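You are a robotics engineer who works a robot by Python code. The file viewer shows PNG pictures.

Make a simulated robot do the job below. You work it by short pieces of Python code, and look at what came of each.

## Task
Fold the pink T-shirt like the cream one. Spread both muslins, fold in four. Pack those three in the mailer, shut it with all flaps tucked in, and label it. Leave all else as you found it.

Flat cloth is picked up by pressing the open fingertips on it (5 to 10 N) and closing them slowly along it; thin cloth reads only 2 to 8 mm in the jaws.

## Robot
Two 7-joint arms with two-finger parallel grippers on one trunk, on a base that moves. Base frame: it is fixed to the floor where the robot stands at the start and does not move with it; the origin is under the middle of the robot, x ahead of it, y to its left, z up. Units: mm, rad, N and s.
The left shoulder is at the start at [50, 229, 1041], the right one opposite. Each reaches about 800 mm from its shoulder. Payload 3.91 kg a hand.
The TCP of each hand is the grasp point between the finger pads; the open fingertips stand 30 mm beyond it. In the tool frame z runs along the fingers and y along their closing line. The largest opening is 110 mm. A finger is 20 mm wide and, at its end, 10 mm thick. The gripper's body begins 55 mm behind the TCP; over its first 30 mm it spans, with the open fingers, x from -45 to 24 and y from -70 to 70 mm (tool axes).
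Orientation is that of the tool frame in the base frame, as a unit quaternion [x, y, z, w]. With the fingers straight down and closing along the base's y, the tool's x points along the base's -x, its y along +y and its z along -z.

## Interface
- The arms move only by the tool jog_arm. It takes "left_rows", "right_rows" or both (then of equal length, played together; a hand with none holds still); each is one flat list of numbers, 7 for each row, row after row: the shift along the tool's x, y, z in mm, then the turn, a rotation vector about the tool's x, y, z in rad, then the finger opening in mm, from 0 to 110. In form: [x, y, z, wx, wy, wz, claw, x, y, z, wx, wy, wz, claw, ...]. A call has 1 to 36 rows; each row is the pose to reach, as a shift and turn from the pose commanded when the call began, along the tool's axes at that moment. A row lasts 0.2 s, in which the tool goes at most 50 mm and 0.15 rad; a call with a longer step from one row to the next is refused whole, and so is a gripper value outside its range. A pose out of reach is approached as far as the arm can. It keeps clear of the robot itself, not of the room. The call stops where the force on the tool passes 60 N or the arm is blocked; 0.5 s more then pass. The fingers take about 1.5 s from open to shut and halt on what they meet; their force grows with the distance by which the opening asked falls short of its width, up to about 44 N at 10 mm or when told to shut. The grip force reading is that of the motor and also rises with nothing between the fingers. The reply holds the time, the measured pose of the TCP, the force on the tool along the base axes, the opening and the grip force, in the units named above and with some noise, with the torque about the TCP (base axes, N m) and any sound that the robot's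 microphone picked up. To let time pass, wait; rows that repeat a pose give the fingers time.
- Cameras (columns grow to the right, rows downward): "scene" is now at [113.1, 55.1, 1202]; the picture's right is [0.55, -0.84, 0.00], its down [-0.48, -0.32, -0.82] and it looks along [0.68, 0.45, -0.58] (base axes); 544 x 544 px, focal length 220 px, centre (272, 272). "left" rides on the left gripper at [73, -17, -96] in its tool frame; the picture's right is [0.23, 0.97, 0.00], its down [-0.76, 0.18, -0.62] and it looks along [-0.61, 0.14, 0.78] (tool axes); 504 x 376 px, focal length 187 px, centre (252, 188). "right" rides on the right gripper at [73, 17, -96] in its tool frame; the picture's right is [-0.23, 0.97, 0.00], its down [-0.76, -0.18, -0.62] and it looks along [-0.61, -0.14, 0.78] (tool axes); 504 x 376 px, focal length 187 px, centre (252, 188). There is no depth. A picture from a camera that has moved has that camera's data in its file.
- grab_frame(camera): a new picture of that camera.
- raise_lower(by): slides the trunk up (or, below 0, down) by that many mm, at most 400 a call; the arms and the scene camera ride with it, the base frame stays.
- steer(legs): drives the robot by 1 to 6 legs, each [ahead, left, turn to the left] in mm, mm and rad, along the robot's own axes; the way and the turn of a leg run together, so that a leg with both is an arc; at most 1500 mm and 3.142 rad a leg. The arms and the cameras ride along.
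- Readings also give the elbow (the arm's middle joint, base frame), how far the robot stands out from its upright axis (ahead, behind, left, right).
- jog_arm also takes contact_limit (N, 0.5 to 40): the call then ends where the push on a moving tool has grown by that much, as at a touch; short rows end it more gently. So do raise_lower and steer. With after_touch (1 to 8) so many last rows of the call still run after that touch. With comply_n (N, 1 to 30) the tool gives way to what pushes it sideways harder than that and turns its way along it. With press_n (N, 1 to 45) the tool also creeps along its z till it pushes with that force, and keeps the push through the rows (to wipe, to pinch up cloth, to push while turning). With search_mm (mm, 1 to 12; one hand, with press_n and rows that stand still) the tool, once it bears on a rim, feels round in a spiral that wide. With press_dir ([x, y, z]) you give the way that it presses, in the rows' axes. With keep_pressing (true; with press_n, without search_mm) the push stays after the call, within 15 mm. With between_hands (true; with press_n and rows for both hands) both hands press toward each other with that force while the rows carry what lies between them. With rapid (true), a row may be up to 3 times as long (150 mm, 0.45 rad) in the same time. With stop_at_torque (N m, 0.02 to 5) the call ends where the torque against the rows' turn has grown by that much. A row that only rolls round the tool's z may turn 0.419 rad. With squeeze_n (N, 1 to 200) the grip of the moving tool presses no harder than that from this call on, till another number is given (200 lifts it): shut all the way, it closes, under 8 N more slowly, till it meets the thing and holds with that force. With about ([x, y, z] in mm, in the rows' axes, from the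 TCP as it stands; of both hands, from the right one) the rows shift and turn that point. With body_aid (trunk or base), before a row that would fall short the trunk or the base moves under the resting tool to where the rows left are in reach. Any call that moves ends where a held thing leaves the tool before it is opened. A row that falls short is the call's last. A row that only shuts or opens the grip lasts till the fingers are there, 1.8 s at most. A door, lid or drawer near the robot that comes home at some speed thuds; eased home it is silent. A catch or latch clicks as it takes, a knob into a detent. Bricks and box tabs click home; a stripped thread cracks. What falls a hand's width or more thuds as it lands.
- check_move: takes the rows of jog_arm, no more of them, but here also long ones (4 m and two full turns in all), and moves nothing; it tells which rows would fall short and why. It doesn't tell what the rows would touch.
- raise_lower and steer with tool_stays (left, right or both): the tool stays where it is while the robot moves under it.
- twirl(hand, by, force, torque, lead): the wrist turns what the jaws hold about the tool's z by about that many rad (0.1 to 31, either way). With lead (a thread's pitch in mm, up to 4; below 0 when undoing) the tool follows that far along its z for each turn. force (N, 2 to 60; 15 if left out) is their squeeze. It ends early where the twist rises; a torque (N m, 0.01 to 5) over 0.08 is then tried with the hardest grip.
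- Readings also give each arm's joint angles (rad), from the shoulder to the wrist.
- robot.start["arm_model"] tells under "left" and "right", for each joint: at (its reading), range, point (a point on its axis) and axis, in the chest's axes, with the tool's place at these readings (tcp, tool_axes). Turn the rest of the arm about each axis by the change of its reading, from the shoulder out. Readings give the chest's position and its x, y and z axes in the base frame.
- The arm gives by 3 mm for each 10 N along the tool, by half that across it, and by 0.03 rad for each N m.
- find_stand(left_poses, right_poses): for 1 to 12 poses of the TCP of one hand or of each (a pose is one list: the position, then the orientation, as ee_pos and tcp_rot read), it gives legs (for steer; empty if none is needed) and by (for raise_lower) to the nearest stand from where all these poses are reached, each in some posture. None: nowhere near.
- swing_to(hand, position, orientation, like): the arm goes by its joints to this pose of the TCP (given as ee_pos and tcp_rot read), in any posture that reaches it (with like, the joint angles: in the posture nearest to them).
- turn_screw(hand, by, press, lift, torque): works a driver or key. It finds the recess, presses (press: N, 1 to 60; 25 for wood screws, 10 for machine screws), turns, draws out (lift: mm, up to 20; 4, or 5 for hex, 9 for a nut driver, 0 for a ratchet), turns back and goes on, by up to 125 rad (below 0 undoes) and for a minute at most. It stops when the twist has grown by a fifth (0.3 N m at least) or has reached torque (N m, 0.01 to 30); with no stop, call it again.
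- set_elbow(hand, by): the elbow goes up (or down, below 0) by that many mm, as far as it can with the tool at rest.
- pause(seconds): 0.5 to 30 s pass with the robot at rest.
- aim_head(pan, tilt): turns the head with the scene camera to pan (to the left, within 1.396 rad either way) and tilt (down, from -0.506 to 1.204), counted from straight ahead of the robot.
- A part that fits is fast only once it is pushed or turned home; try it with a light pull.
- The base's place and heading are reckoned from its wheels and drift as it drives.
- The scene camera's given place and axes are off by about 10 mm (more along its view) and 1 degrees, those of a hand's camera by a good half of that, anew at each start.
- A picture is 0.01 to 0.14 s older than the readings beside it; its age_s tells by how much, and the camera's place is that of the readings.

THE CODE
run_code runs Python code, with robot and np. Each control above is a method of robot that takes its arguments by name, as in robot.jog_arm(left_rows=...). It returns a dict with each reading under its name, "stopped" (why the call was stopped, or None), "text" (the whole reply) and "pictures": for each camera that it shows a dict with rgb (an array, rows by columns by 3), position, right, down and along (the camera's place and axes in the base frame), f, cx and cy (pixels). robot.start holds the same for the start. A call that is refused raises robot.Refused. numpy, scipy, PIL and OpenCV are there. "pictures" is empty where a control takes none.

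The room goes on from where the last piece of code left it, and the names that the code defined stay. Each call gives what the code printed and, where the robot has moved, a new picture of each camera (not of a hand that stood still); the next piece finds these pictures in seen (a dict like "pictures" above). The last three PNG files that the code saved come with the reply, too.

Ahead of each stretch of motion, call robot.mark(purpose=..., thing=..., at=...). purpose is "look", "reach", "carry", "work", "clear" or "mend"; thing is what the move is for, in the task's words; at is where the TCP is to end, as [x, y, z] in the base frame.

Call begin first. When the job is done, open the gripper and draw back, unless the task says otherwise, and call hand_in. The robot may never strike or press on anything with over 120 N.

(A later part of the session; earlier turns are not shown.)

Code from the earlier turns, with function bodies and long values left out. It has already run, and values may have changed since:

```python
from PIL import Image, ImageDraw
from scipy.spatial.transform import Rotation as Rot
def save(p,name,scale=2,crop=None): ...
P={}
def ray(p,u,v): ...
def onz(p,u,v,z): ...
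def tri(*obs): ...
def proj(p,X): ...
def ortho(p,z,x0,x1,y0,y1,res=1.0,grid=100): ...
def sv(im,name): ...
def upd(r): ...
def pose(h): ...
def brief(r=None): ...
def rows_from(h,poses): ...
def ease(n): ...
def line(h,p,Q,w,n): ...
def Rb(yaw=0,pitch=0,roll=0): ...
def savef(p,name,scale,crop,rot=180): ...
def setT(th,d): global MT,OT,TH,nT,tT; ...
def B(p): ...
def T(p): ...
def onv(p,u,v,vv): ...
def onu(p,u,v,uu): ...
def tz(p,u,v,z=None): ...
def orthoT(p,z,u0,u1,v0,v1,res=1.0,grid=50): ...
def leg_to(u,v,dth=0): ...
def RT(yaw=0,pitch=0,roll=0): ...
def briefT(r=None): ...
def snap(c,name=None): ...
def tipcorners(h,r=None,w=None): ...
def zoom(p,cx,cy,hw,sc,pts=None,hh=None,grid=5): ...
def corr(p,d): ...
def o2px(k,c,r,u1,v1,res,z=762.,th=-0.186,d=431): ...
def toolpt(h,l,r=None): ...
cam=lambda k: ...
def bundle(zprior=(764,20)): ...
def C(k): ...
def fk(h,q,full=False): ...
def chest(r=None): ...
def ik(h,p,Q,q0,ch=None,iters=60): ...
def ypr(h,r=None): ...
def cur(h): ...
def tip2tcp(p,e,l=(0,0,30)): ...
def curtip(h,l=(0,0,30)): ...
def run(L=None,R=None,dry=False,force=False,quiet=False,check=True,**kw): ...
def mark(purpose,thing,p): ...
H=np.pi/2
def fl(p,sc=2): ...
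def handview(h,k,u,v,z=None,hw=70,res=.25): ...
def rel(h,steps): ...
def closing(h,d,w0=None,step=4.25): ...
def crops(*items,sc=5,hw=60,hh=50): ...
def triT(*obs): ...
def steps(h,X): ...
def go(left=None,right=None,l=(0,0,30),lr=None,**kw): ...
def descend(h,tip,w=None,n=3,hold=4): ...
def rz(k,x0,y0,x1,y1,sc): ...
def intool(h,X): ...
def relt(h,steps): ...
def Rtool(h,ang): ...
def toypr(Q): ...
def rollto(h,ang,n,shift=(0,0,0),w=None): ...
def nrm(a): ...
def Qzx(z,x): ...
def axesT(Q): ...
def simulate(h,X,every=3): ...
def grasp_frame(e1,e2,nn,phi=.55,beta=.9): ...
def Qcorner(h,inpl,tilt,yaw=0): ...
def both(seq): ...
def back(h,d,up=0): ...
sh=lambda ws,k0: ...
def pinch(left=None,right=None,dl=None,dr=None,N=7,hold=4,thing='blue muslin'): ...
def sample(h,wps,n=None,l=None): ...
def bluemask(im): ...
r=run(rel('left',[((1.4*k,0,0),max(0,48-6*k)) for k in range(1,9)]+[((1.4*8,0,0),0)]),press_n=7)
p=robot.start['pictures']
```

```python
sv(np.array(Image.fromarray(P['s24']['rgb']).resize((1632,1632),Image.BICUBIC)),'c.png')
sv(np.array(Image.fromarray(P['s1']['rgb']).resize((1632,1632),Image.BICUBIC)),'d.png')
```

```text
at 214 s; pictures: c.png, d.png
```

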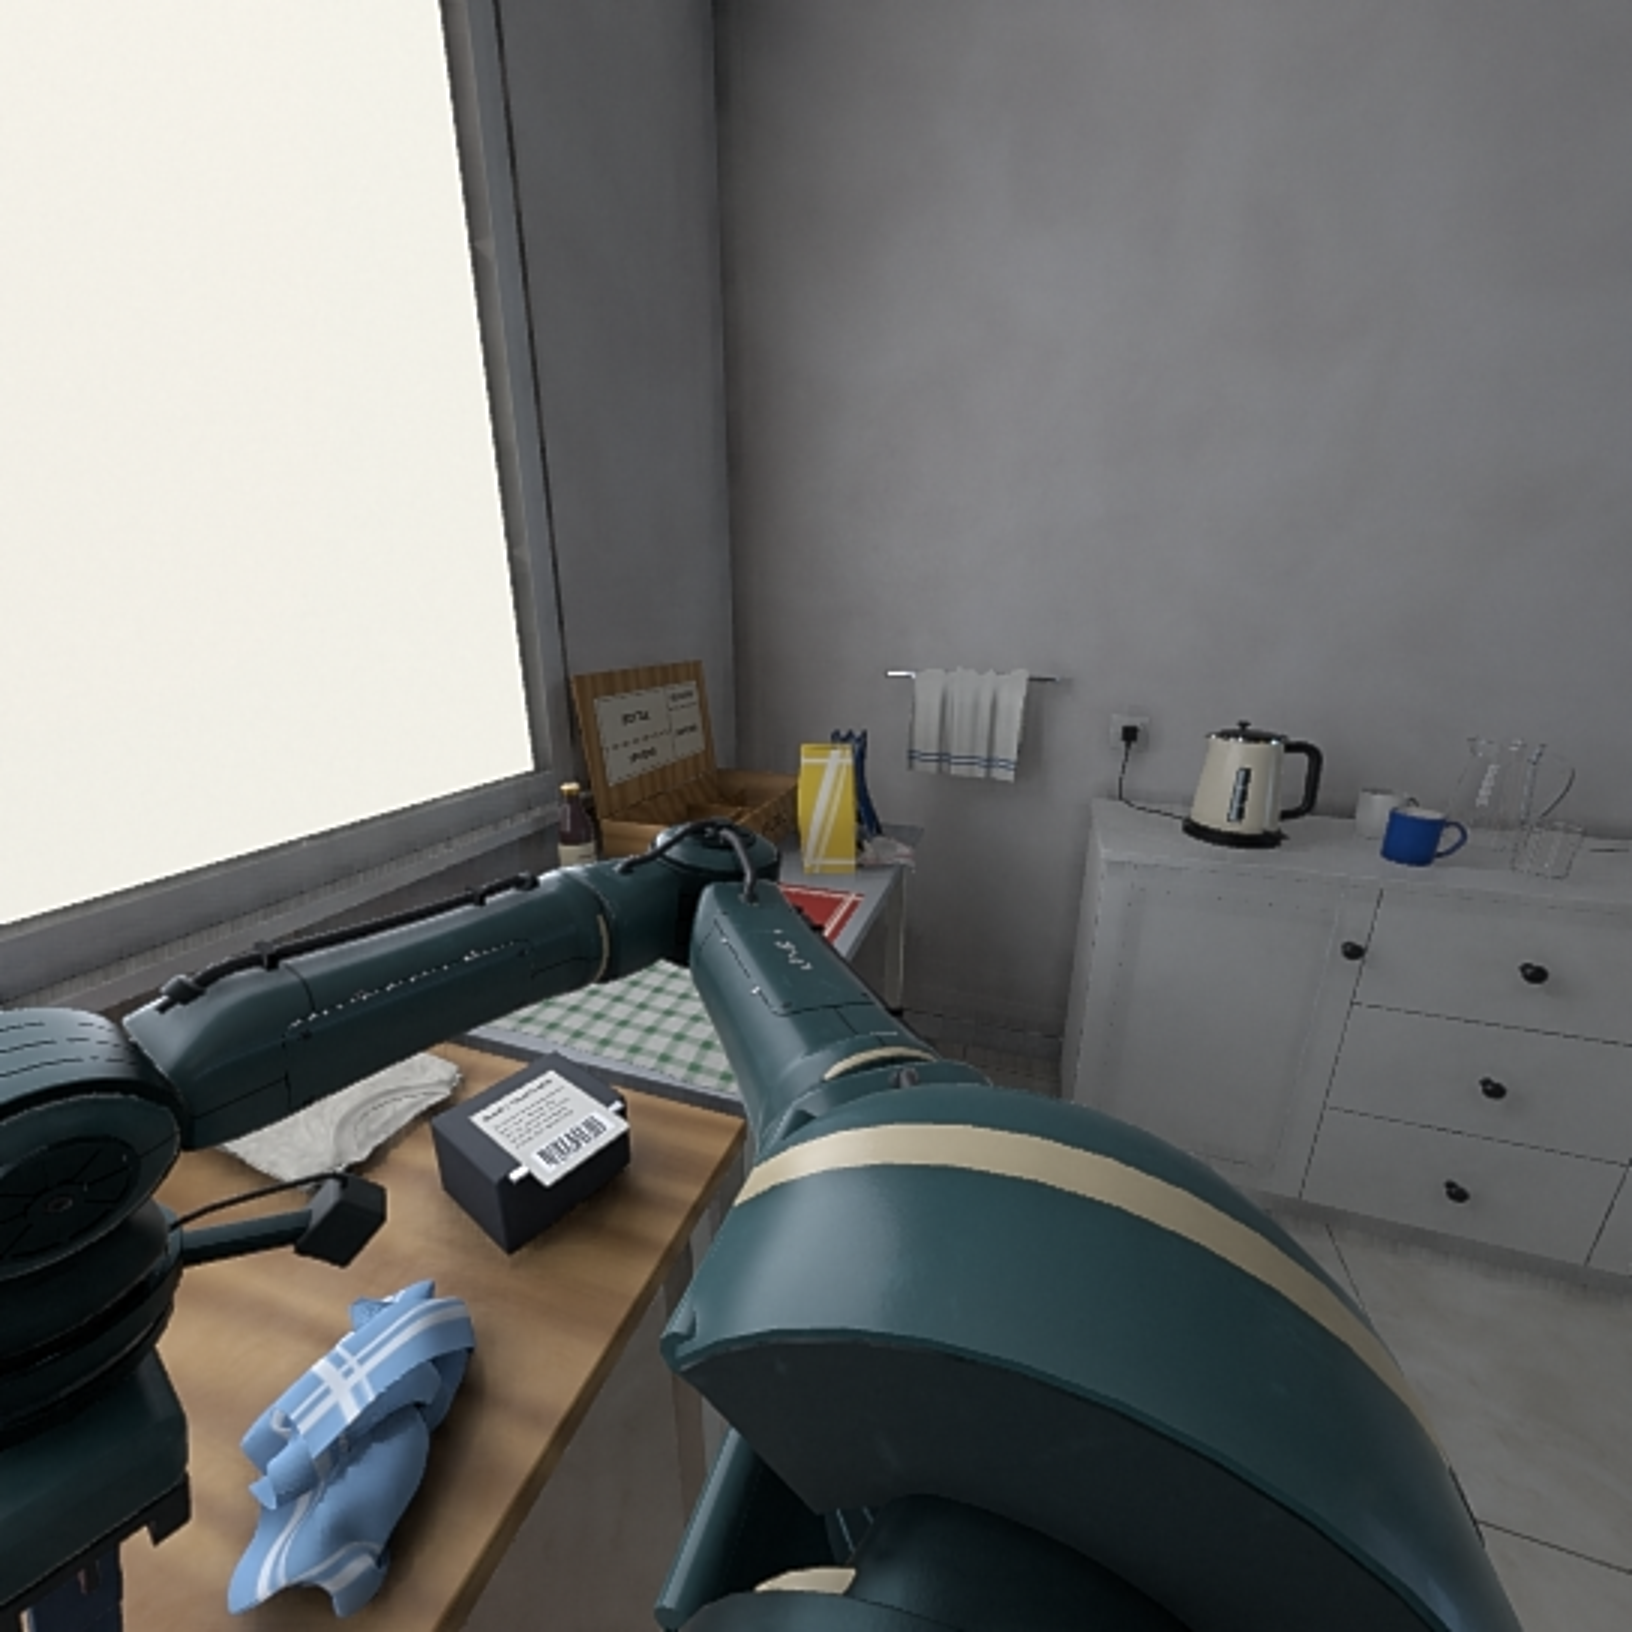

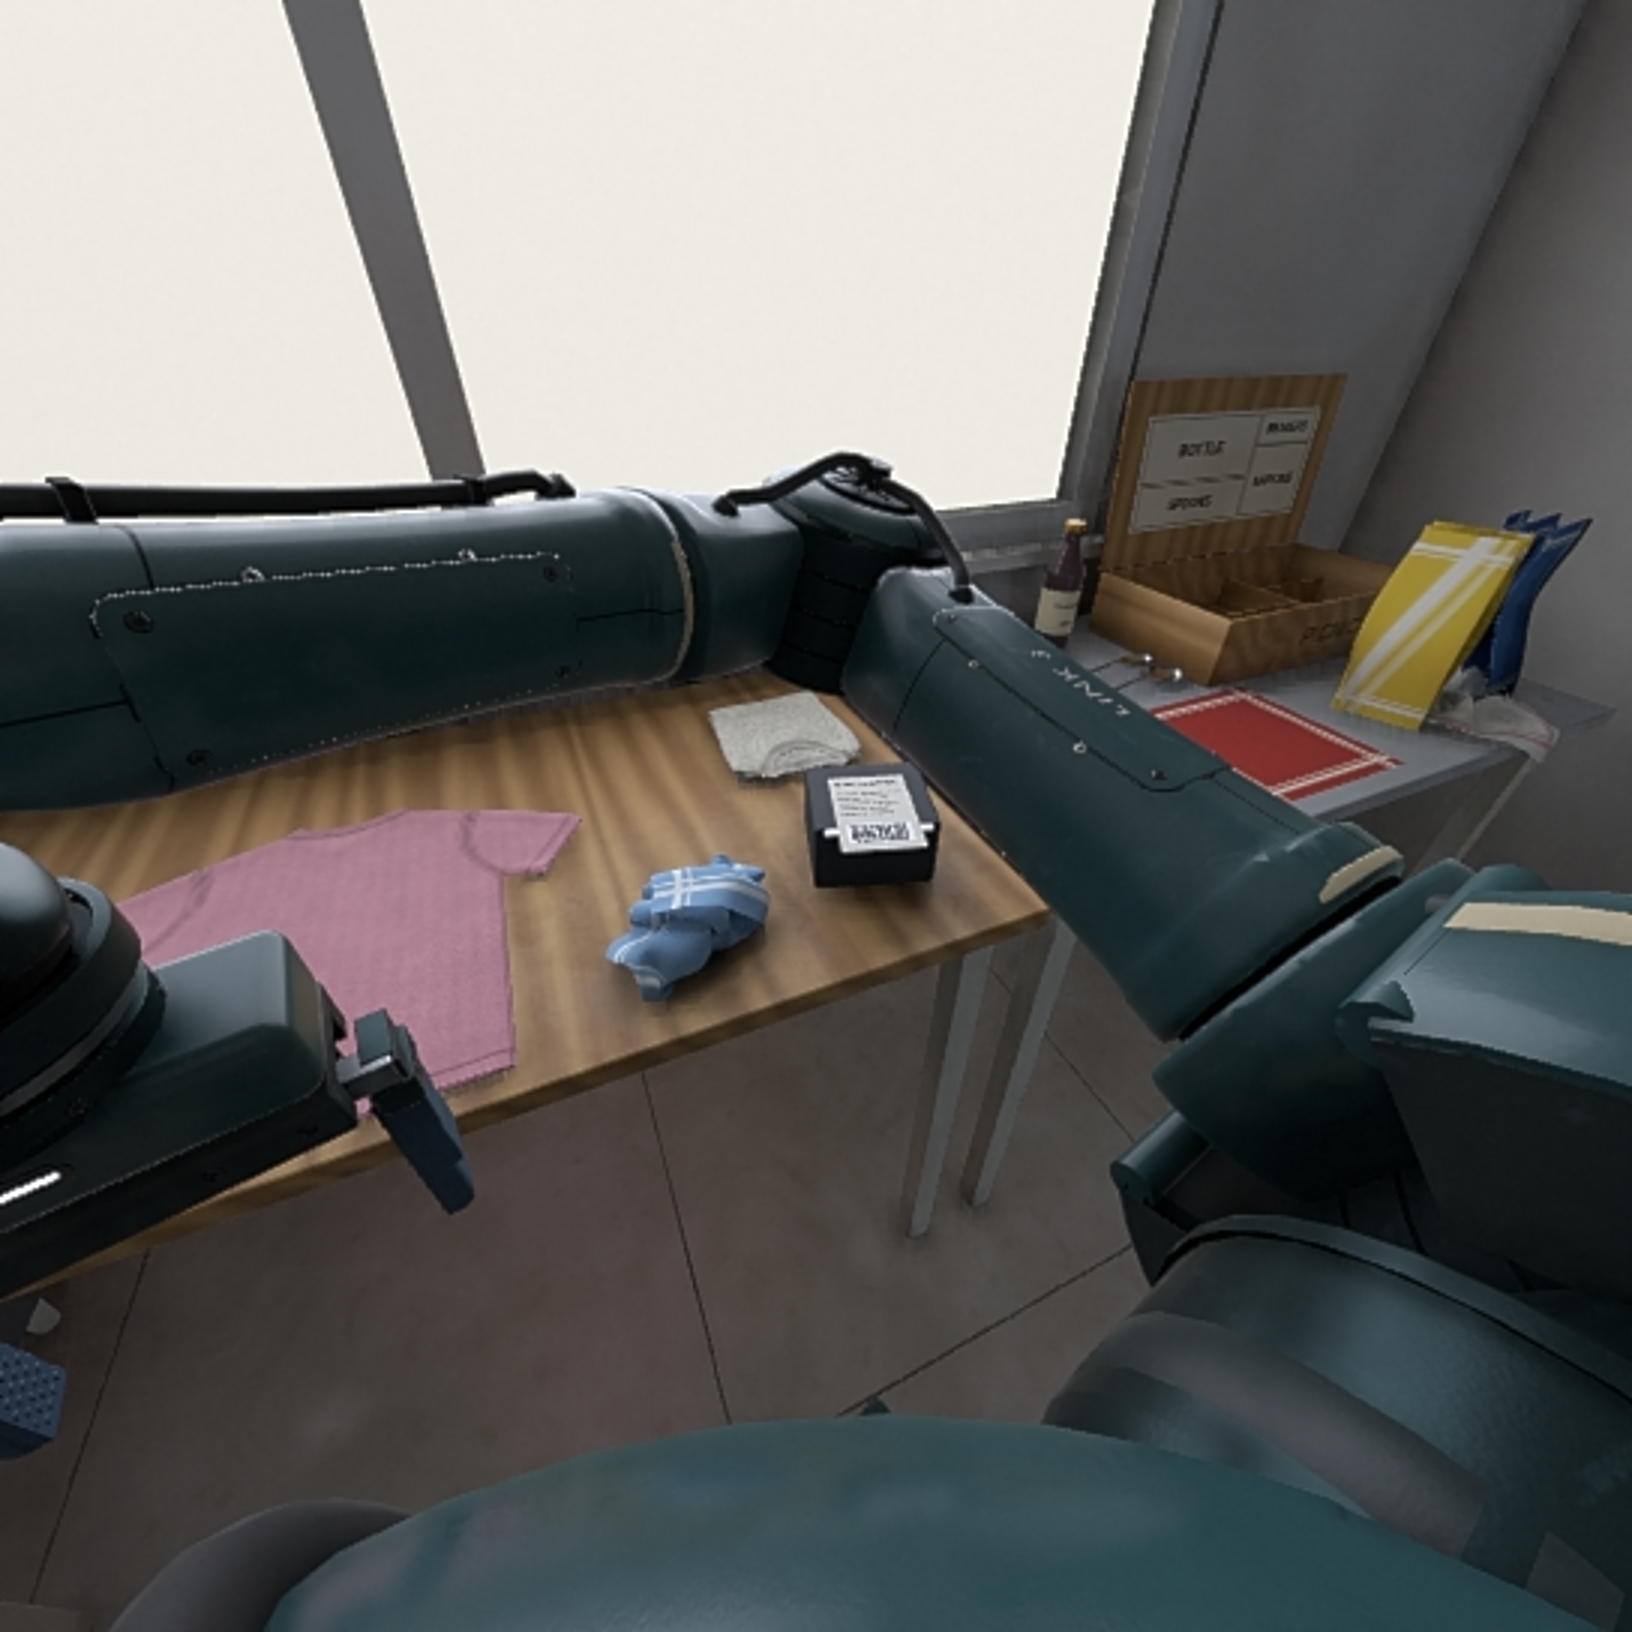

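```python
mark('look','second muslin',cur('left'))
upd(robot.aim_head(pan=1.39,tilt=0.45))
snap('scene','s201')
sv(np.array(Image.fromarray(P['s201']['rgb']).resize((1632,1632),Image.BICUBIC)),'a.png')
sv(rz('r200',404,60,504,260,5),'b.png')
```

```text
at 216 s; pictures: scene, a.png, b.png
```

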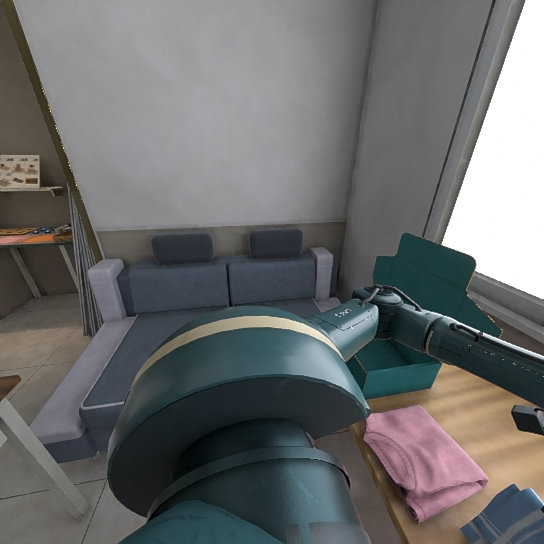

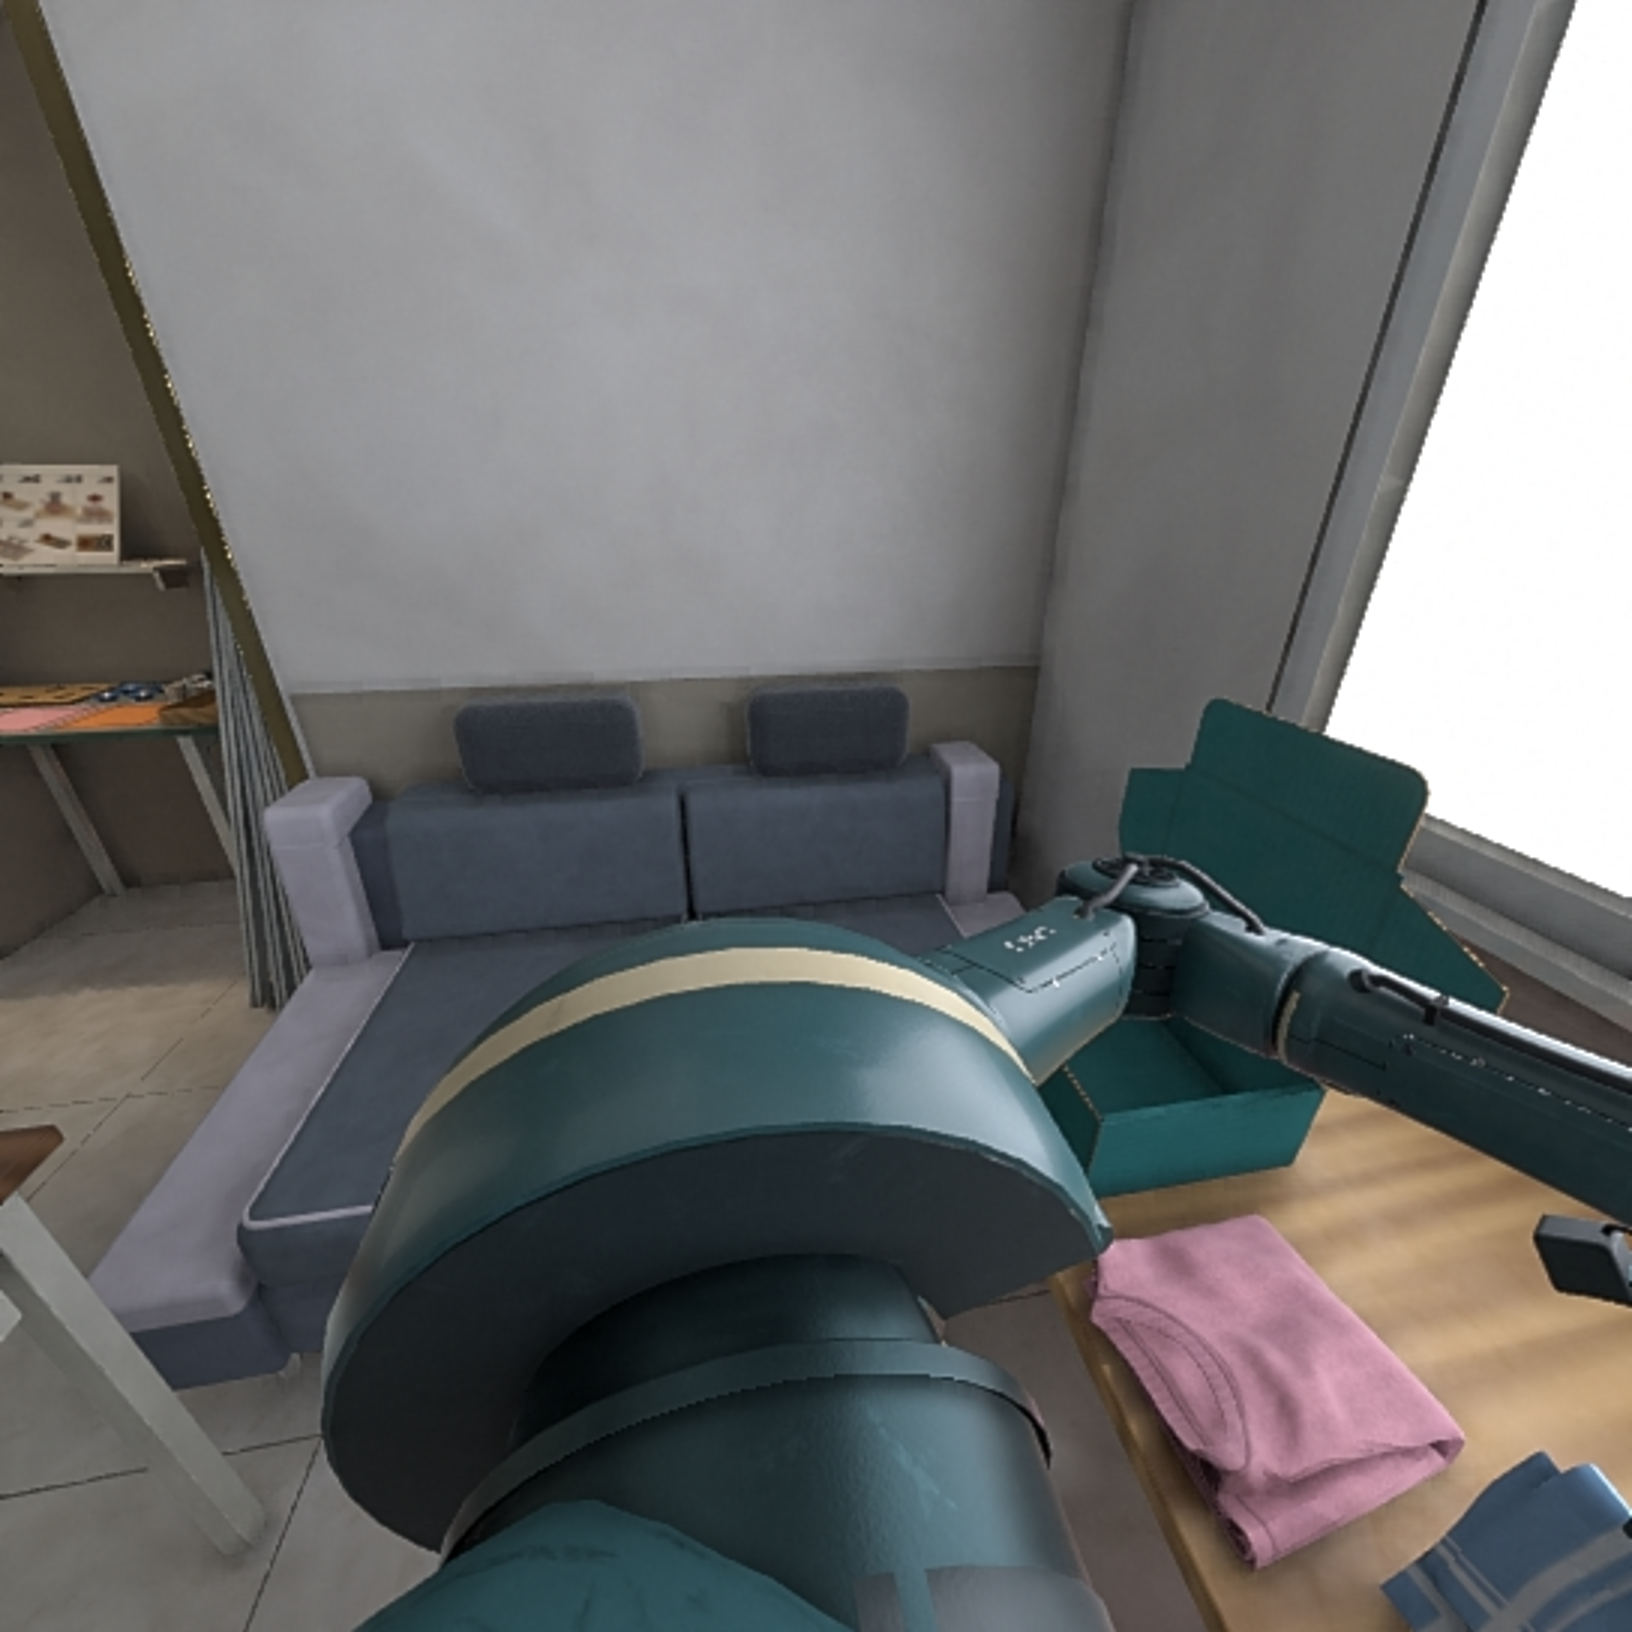

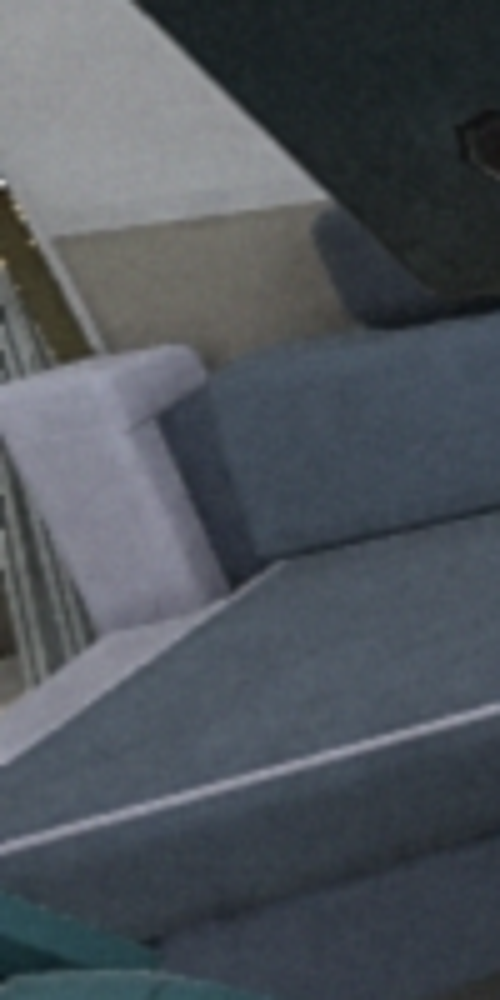

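```python
def Qlean(h,th,yaw=0):
    # closing along u when upright; th>0: hand leans toward the robot (fingers point away)
    Ry=Rot.from_euler('z',yaw)
    return Qzx(Ry.apply([np.sin(th),0,-np.cos(th)]),Ry.apply([0,1,0] if h=='left' else [0,-1,0]))
print(toypr(Qlean('left',0)), toypr(Qlean('left',.9)))
wp=[(3,(122,165,866),Qlean('left',.12),0),(6,(88,165,832),Qlean('left',.40),0),(9,(50,165,797),Qlean('left',.68),0),(12,(22,165,777),Qlean('left',.85),0)]
go(wp,dry=True)
print(simulate('left',sample('left',wp,l=(0,0,30))))
```

```text
[-1.57079633 -0.          0.        ] [-1.57079633 -0.          0.9       ]
left max step 21.1 0.102
every row is in reach
l 3 tcp [118. 165. 896.] err 0 0.0 q [ 1.25  0.7  -1.4   2.03  1.22 -1.61 -0.27] elb [  -1.  449. 1066.] wr [  96.  165. 1084.]
l 6 tcp [ 76. 165. 860.] err 0 0.0 q [ 1.14  0.76 -1.55  2.31  0.75 -1.56 -0.02] elb [ -23.  465. 1042.] wr [   2.  165. 1035.]
l 9 tcp [ 31. 165. 820.] err 3 0.0 q [ 0.95  0.74 -1.79  2.41  0.12 -1.65  0.18] elb [-46. 460. 996.] wr [-86. 163. 966.]
l 12 tcp [ -1. 165. 797.] err 0 0.0 q [ 0.81  0.7  -1.97  2.4  -0.29 -1.74  0.26] elb [-65. 452. 965.] wr [-143.  165.  922.]
None
at 216 s; pictures: scene
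```

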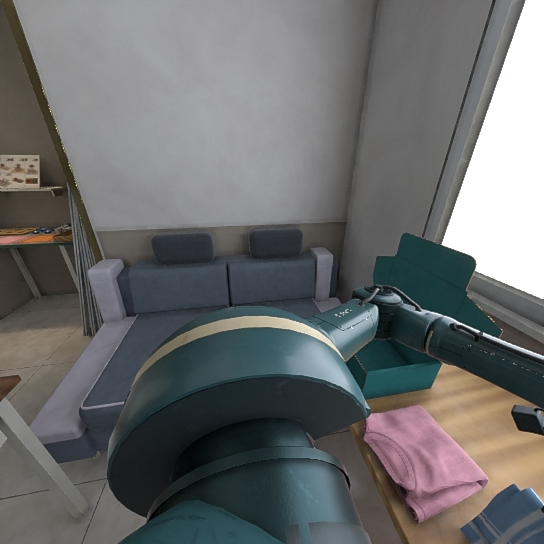

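```python
mark('carry','blue muslin',(-1,165,797))
upd(robot.aim_head(pan=0.0,tilt=0.85))
go(wp)
snap('scene','s202'); snap('left','l202'); snap('right','r202')
sv(zoom(P['s202'],200,360,80,6),'a.png'); sv(fl(P['l202'],2),'b.png')
```

```text
t 220.7 stopped: None | base [-294.   36.] 0.002 chest z 1141.2
  left [ -0.9 165.4 796.9] ypr [-1.576  0.002  0.851] F [-0.3 -1.1  1.7] w 3.0 g 43.9 elb [-61. 451. 969.] q [ 0.84  0.7  -2.    2.4  -0.29 -1.74  0.28]
  right [ 117.2 -111.8  909.8] ypr [ 1.398  0.603 -0.   ] F [-0.2 -0.6  0.2] w 41.0 g 0.0 elb [ -95. -447. 1041.] q [ 0.92  1.02 -1.05  2.06  1.54 -1.14 -0.51]
at 221 s; pictures: scene, left, a.png, b.png
```

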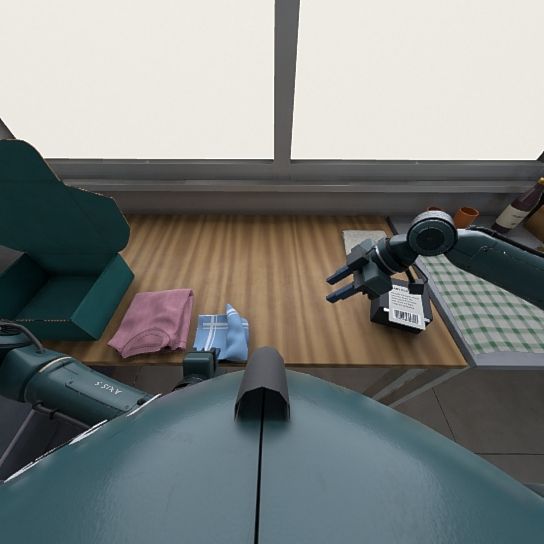

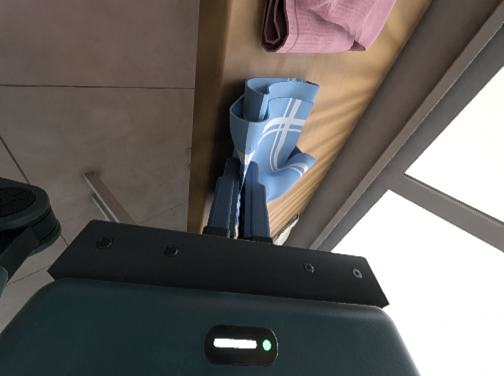

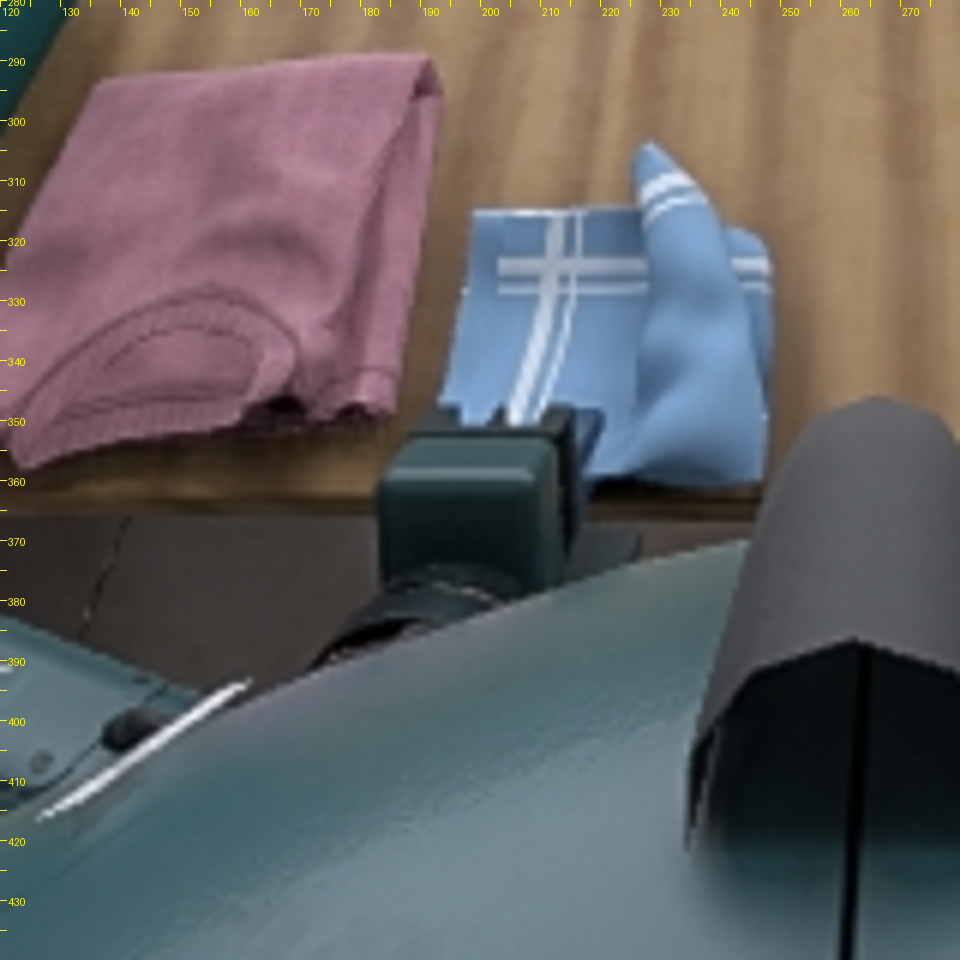

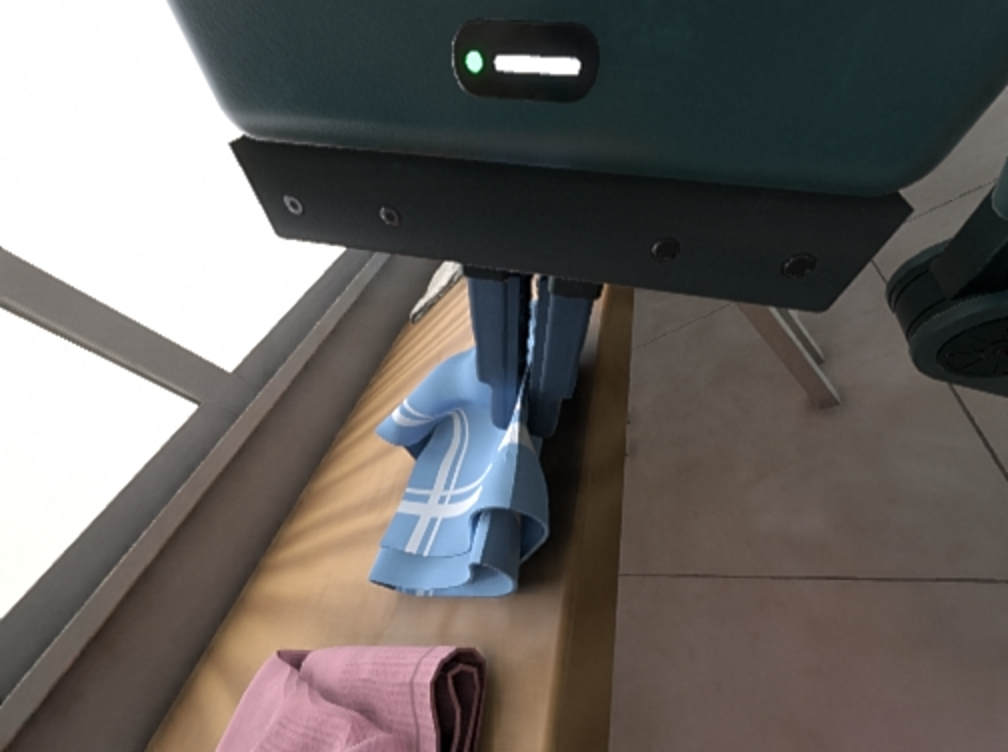

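```python
print(triT(('s202',227.5,304),('l202',315,161)))
for n_,px in dict(farL=(199,315),farR=(248,321),nearR=(247,360),nearL=(193,348),pleatbase=(225,358)).items(): print(n_,tz(C('s202'),*px,762).round())
sv(rz('l202',200,50,340,220,6),'a.png')
sv(rz('r202',200,110,330,220,8),'b.png')
sv(orthoT(C('s202'),764,-40,200,40,300,.3,20),'c.png')
```

```text
(array([140.1, 150.6, 799.4]), [1.0, 1.0])
farL [130. 233. 762.]
farR [112.  99. 762.]
nearR [ 10.  94. 762.]
nearL [ 38. 228. 762.]
pleatbase [ 14. 146. 762.]
at 221 s; pictures: a.png, b.png, c.png
```

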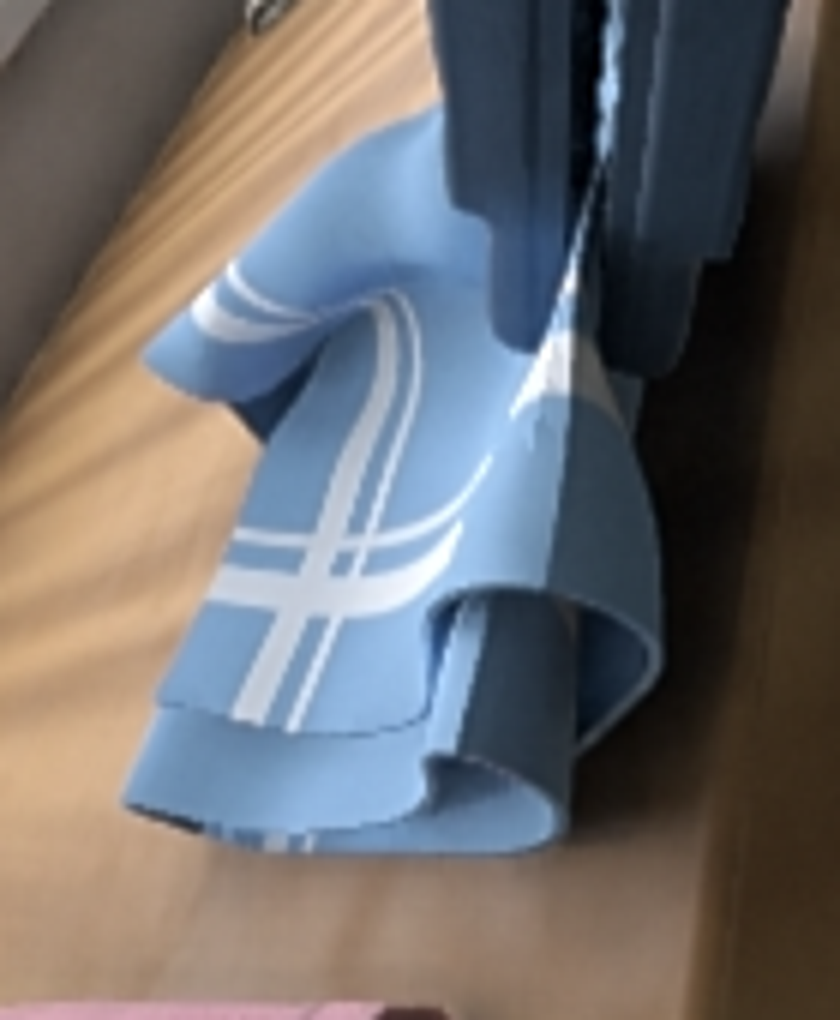

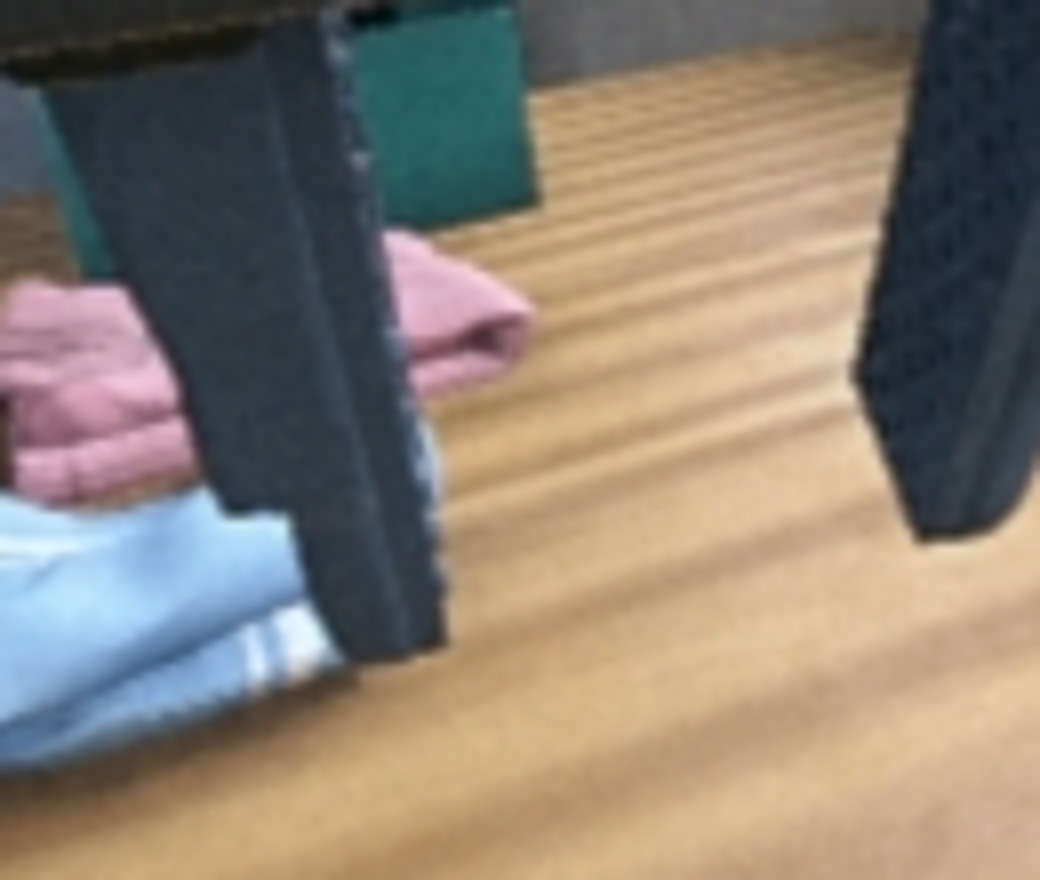

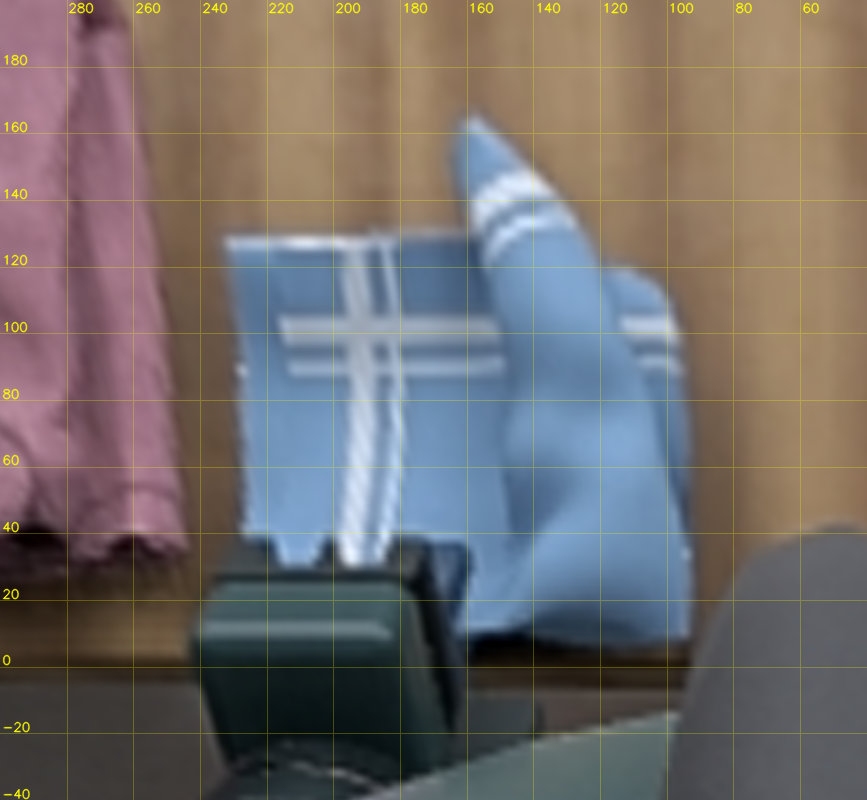

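```python
wl=[(3,(-2,165,772),Qlean('left',.85),0),(5,(-8,165,771),Qlean('left',.85),0)]
wr=[(3,(95,10,868),(1.5,.5,0),30),(6,(82,140,835),(H,.35,0),20),(8,(78,178,805),(H,.25,0),20)]
wl2=wl+[(8,(-8,165,771),Qlean('left',.85),0)]
go(wl2,wr,dry=True)
simulate('left',sample('left',wl,l=(0,0,30)))
simulate('right',sample('right',wr,l=(0,0,30)))
print(curtip('right'))
```

```text
left max step 9.3 0.002
right max step 45.5 0.057
left hand would fall short: row 2, 3, 4, 5, 6, 7, 8, 9 (row 2: the arm would meet the robot's body; short by 6.0 mm and 0.0 rad; no clear posture reaches the last pose from here; it does with the base -71.0 mm ahead and 71.0 to the left; it does with the tool turned by [0.052, 0.262, 0.0] rad about the base axes; with body_aid the robot looks for a place from which the rows are in reach)
l 3 tcp [-25. 165. 792.] err 0 0.0 q [ 0.79  0.68 -2.04  2.41 -0.36 -1.8   0.3 ] elb [-68. 446. 956.] wr [-167.  165.  917.]
l 5 tcp [-31. 165. 791.] err 0 0.0 q [ 0.77  0.67 -2.05  2.41 -0.37 -1.81  0.31] elb [-70. 445. 953.] wr [-173.  165.  916.]
r 3 tcp [ 94.  -4. 894.] err 0 0.0 q [ 1.01  0.67 -1.2   2.05  1.3  -1.28 -0.25] elb [ -23. -370. 1011.] wr [  88.  -95. 1061.]
r 6 tcp [ 82. 130. 863.] err 0 0.0 q [ 1.08  0.18 -1.37  1.74  1.15 -1.39 -0.11] elb [  33. -229. 1000.] wr [  82.   65. 1042.]
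r 8 tcp [ 78. 171. 834.] err 0 0.0 q [ 1.09  0.   -1.45  1.54  1.1  -1.42 -0.09] elb [  34. -173.  999.] wr [  78.  124. 1018.]
[120.16687051 -95.09328785 885.08445661]
at 221 s; pictures: scene
```

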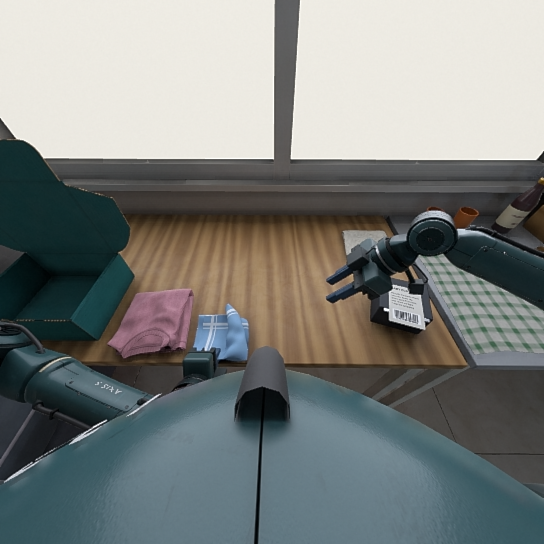

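```python
wl=[(4,(0,165,771),Qlean('left',.66),0),(7,(-7,165,769),Qlean('left',.62),0),(8,(-7,165,769),Qlean('left',.62),0)]
wr=[(3,(105,10,868),(1.5,.5,0),30),(6,(92,140,838),(H,.35,0),22),(8,(88,178,812),(H,.25,0),22)]
mark('work','blue muslin',(-24,165,793))
go(wl,wr)
snap('scene','s203'); snap('left','l203'); snap('right','r203')
sv(zoom(P['s203'],220,330,60,8),'a.png'); sv(rz('l203',200,50,340,220,6),'b.png'); sv(fl(P['r203'],2),'c.png')
```

```text
t 222.9 stopped: None | base [-294.   36.] 0.002 chest z 1140.3
  left [-23.7 165.2 793.3] ypr [-1.572 -0.001  0.624] F [-0.1 -1.1  2.4] w 3.0 g 43.8 elb [-62. 456. 972.] q [ 0.84  0.72 -1.9   2.46 -0.   -1.71  0.24]
  right [ 86.9 171.3 840.6] ypr [ 1.578  0.251 -0.006] F [-0.6  0.2  0.1] w 22.0 g 0.1 elb [  38. -172. 1005.] q [ 1.11 -0.   -1.44  1.52  1.12 -1.42 -0.11]
at 223 s; pictures: scene, right, left, a.png, b.png, c.png
```

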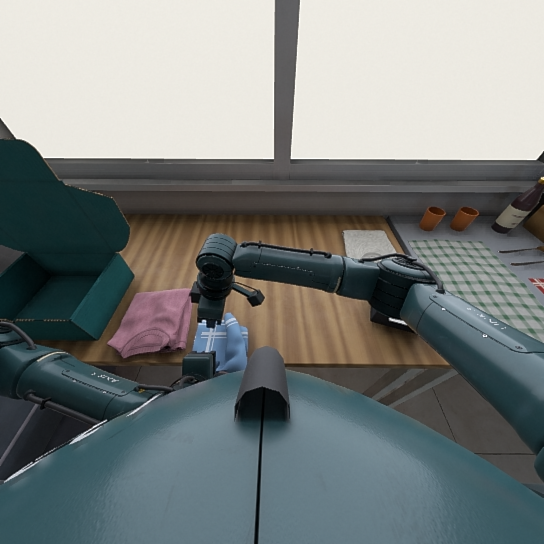

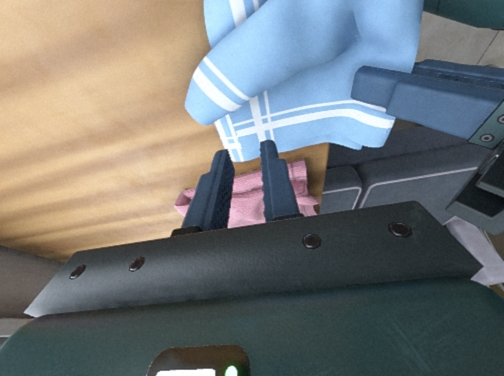

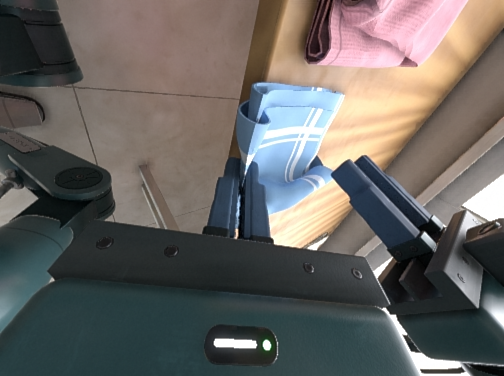

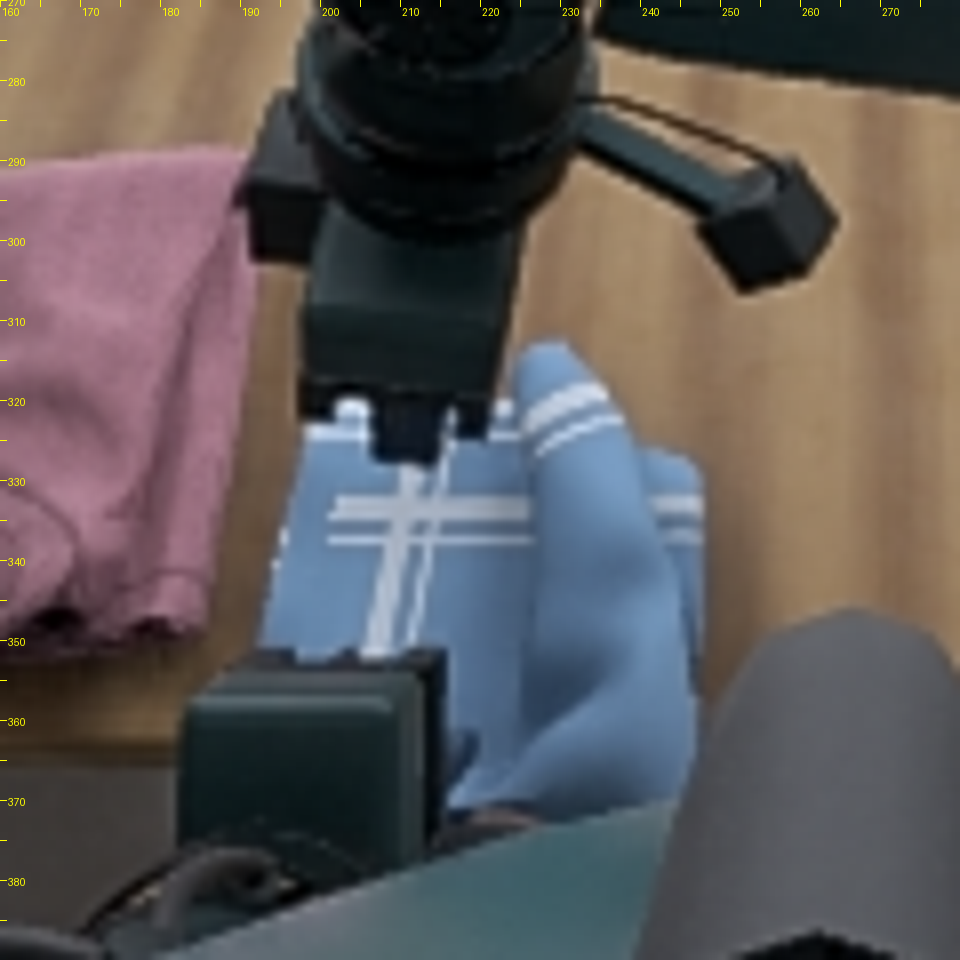

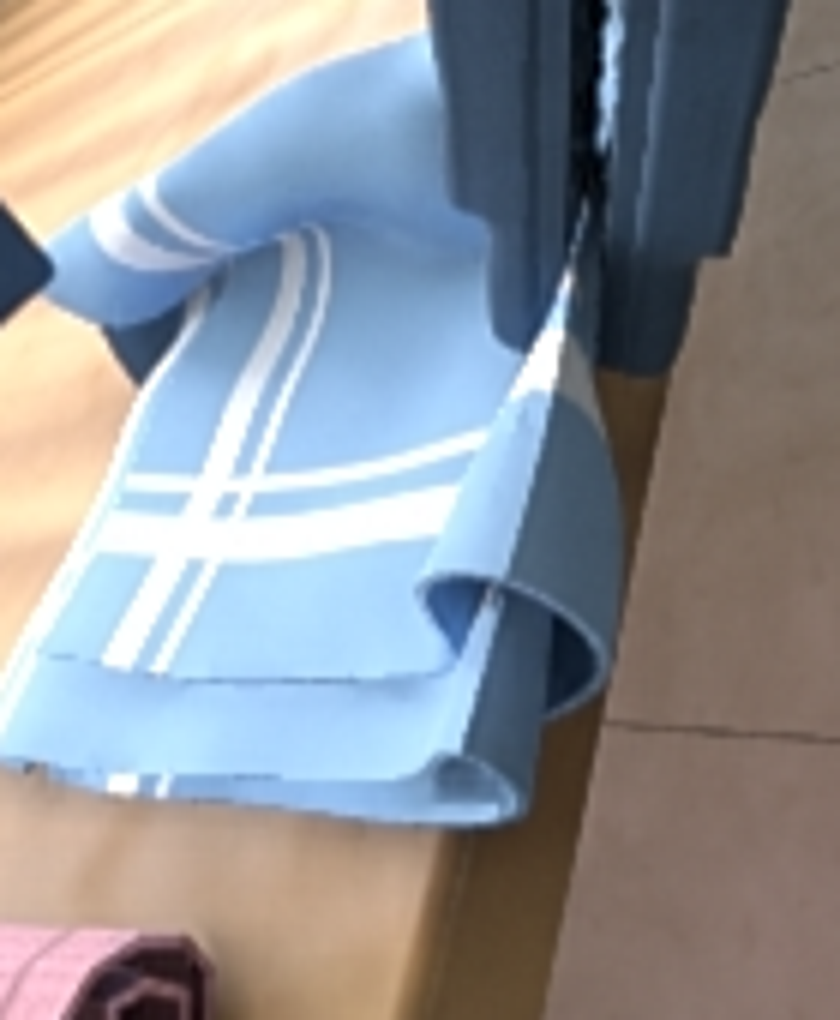

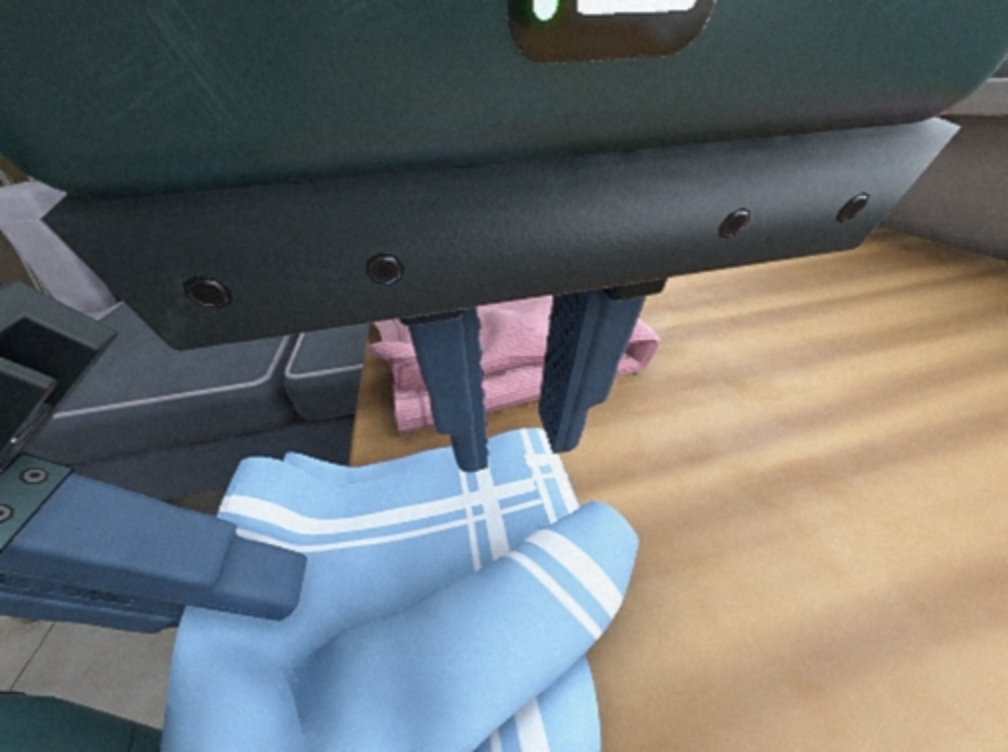

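```python
mark('work','blue muslin',(80,70,815))
go(None,[(2,(82,180,778),(H,.27,0),22),(4,(80,160,770),(H,.32,0),22),(7,(80,112,769),(H,.4,0),22),(9,(80,80,772),(H,.45,0),22),(11,(80,55,800),(H,.45,0),22)])
snap('scene','s204'); snap('left','l204'); snap('right','r204')
sv(zoom(P['s204'],220,330,60,8),'a.png'); sv(rz('l204',200,50,340,220,6),'b.png'); sv(fl(P['r204'],2),'c.png')
```

```text
t 225.7 stopped: None | base [-294.   36.] 0.002 chest z 1140.4
  left [-23.6 165.3 793.3] ypr [-1.572 -0.001  0.624] F [-0.2 -1.1  2.4] w 3.0 g 43.9 elb [-62. 456. 972.] q [ 0.84  0.72 -1.9   2.46 -0.   -1.71  0.24]
  right [ 79.   41.3 827. ] ypr [1.565 0.447 0.   ] F [-0.5 -0.1 -0.5] w 22.0 g 0.0 elb [  -6. -329.  990.] q [ 0.99  0.52 -1.38  1.92  1.16 -1.2  -0.24]
at 226 s; pictures: scene, right, a.png, b.png, c.png
```

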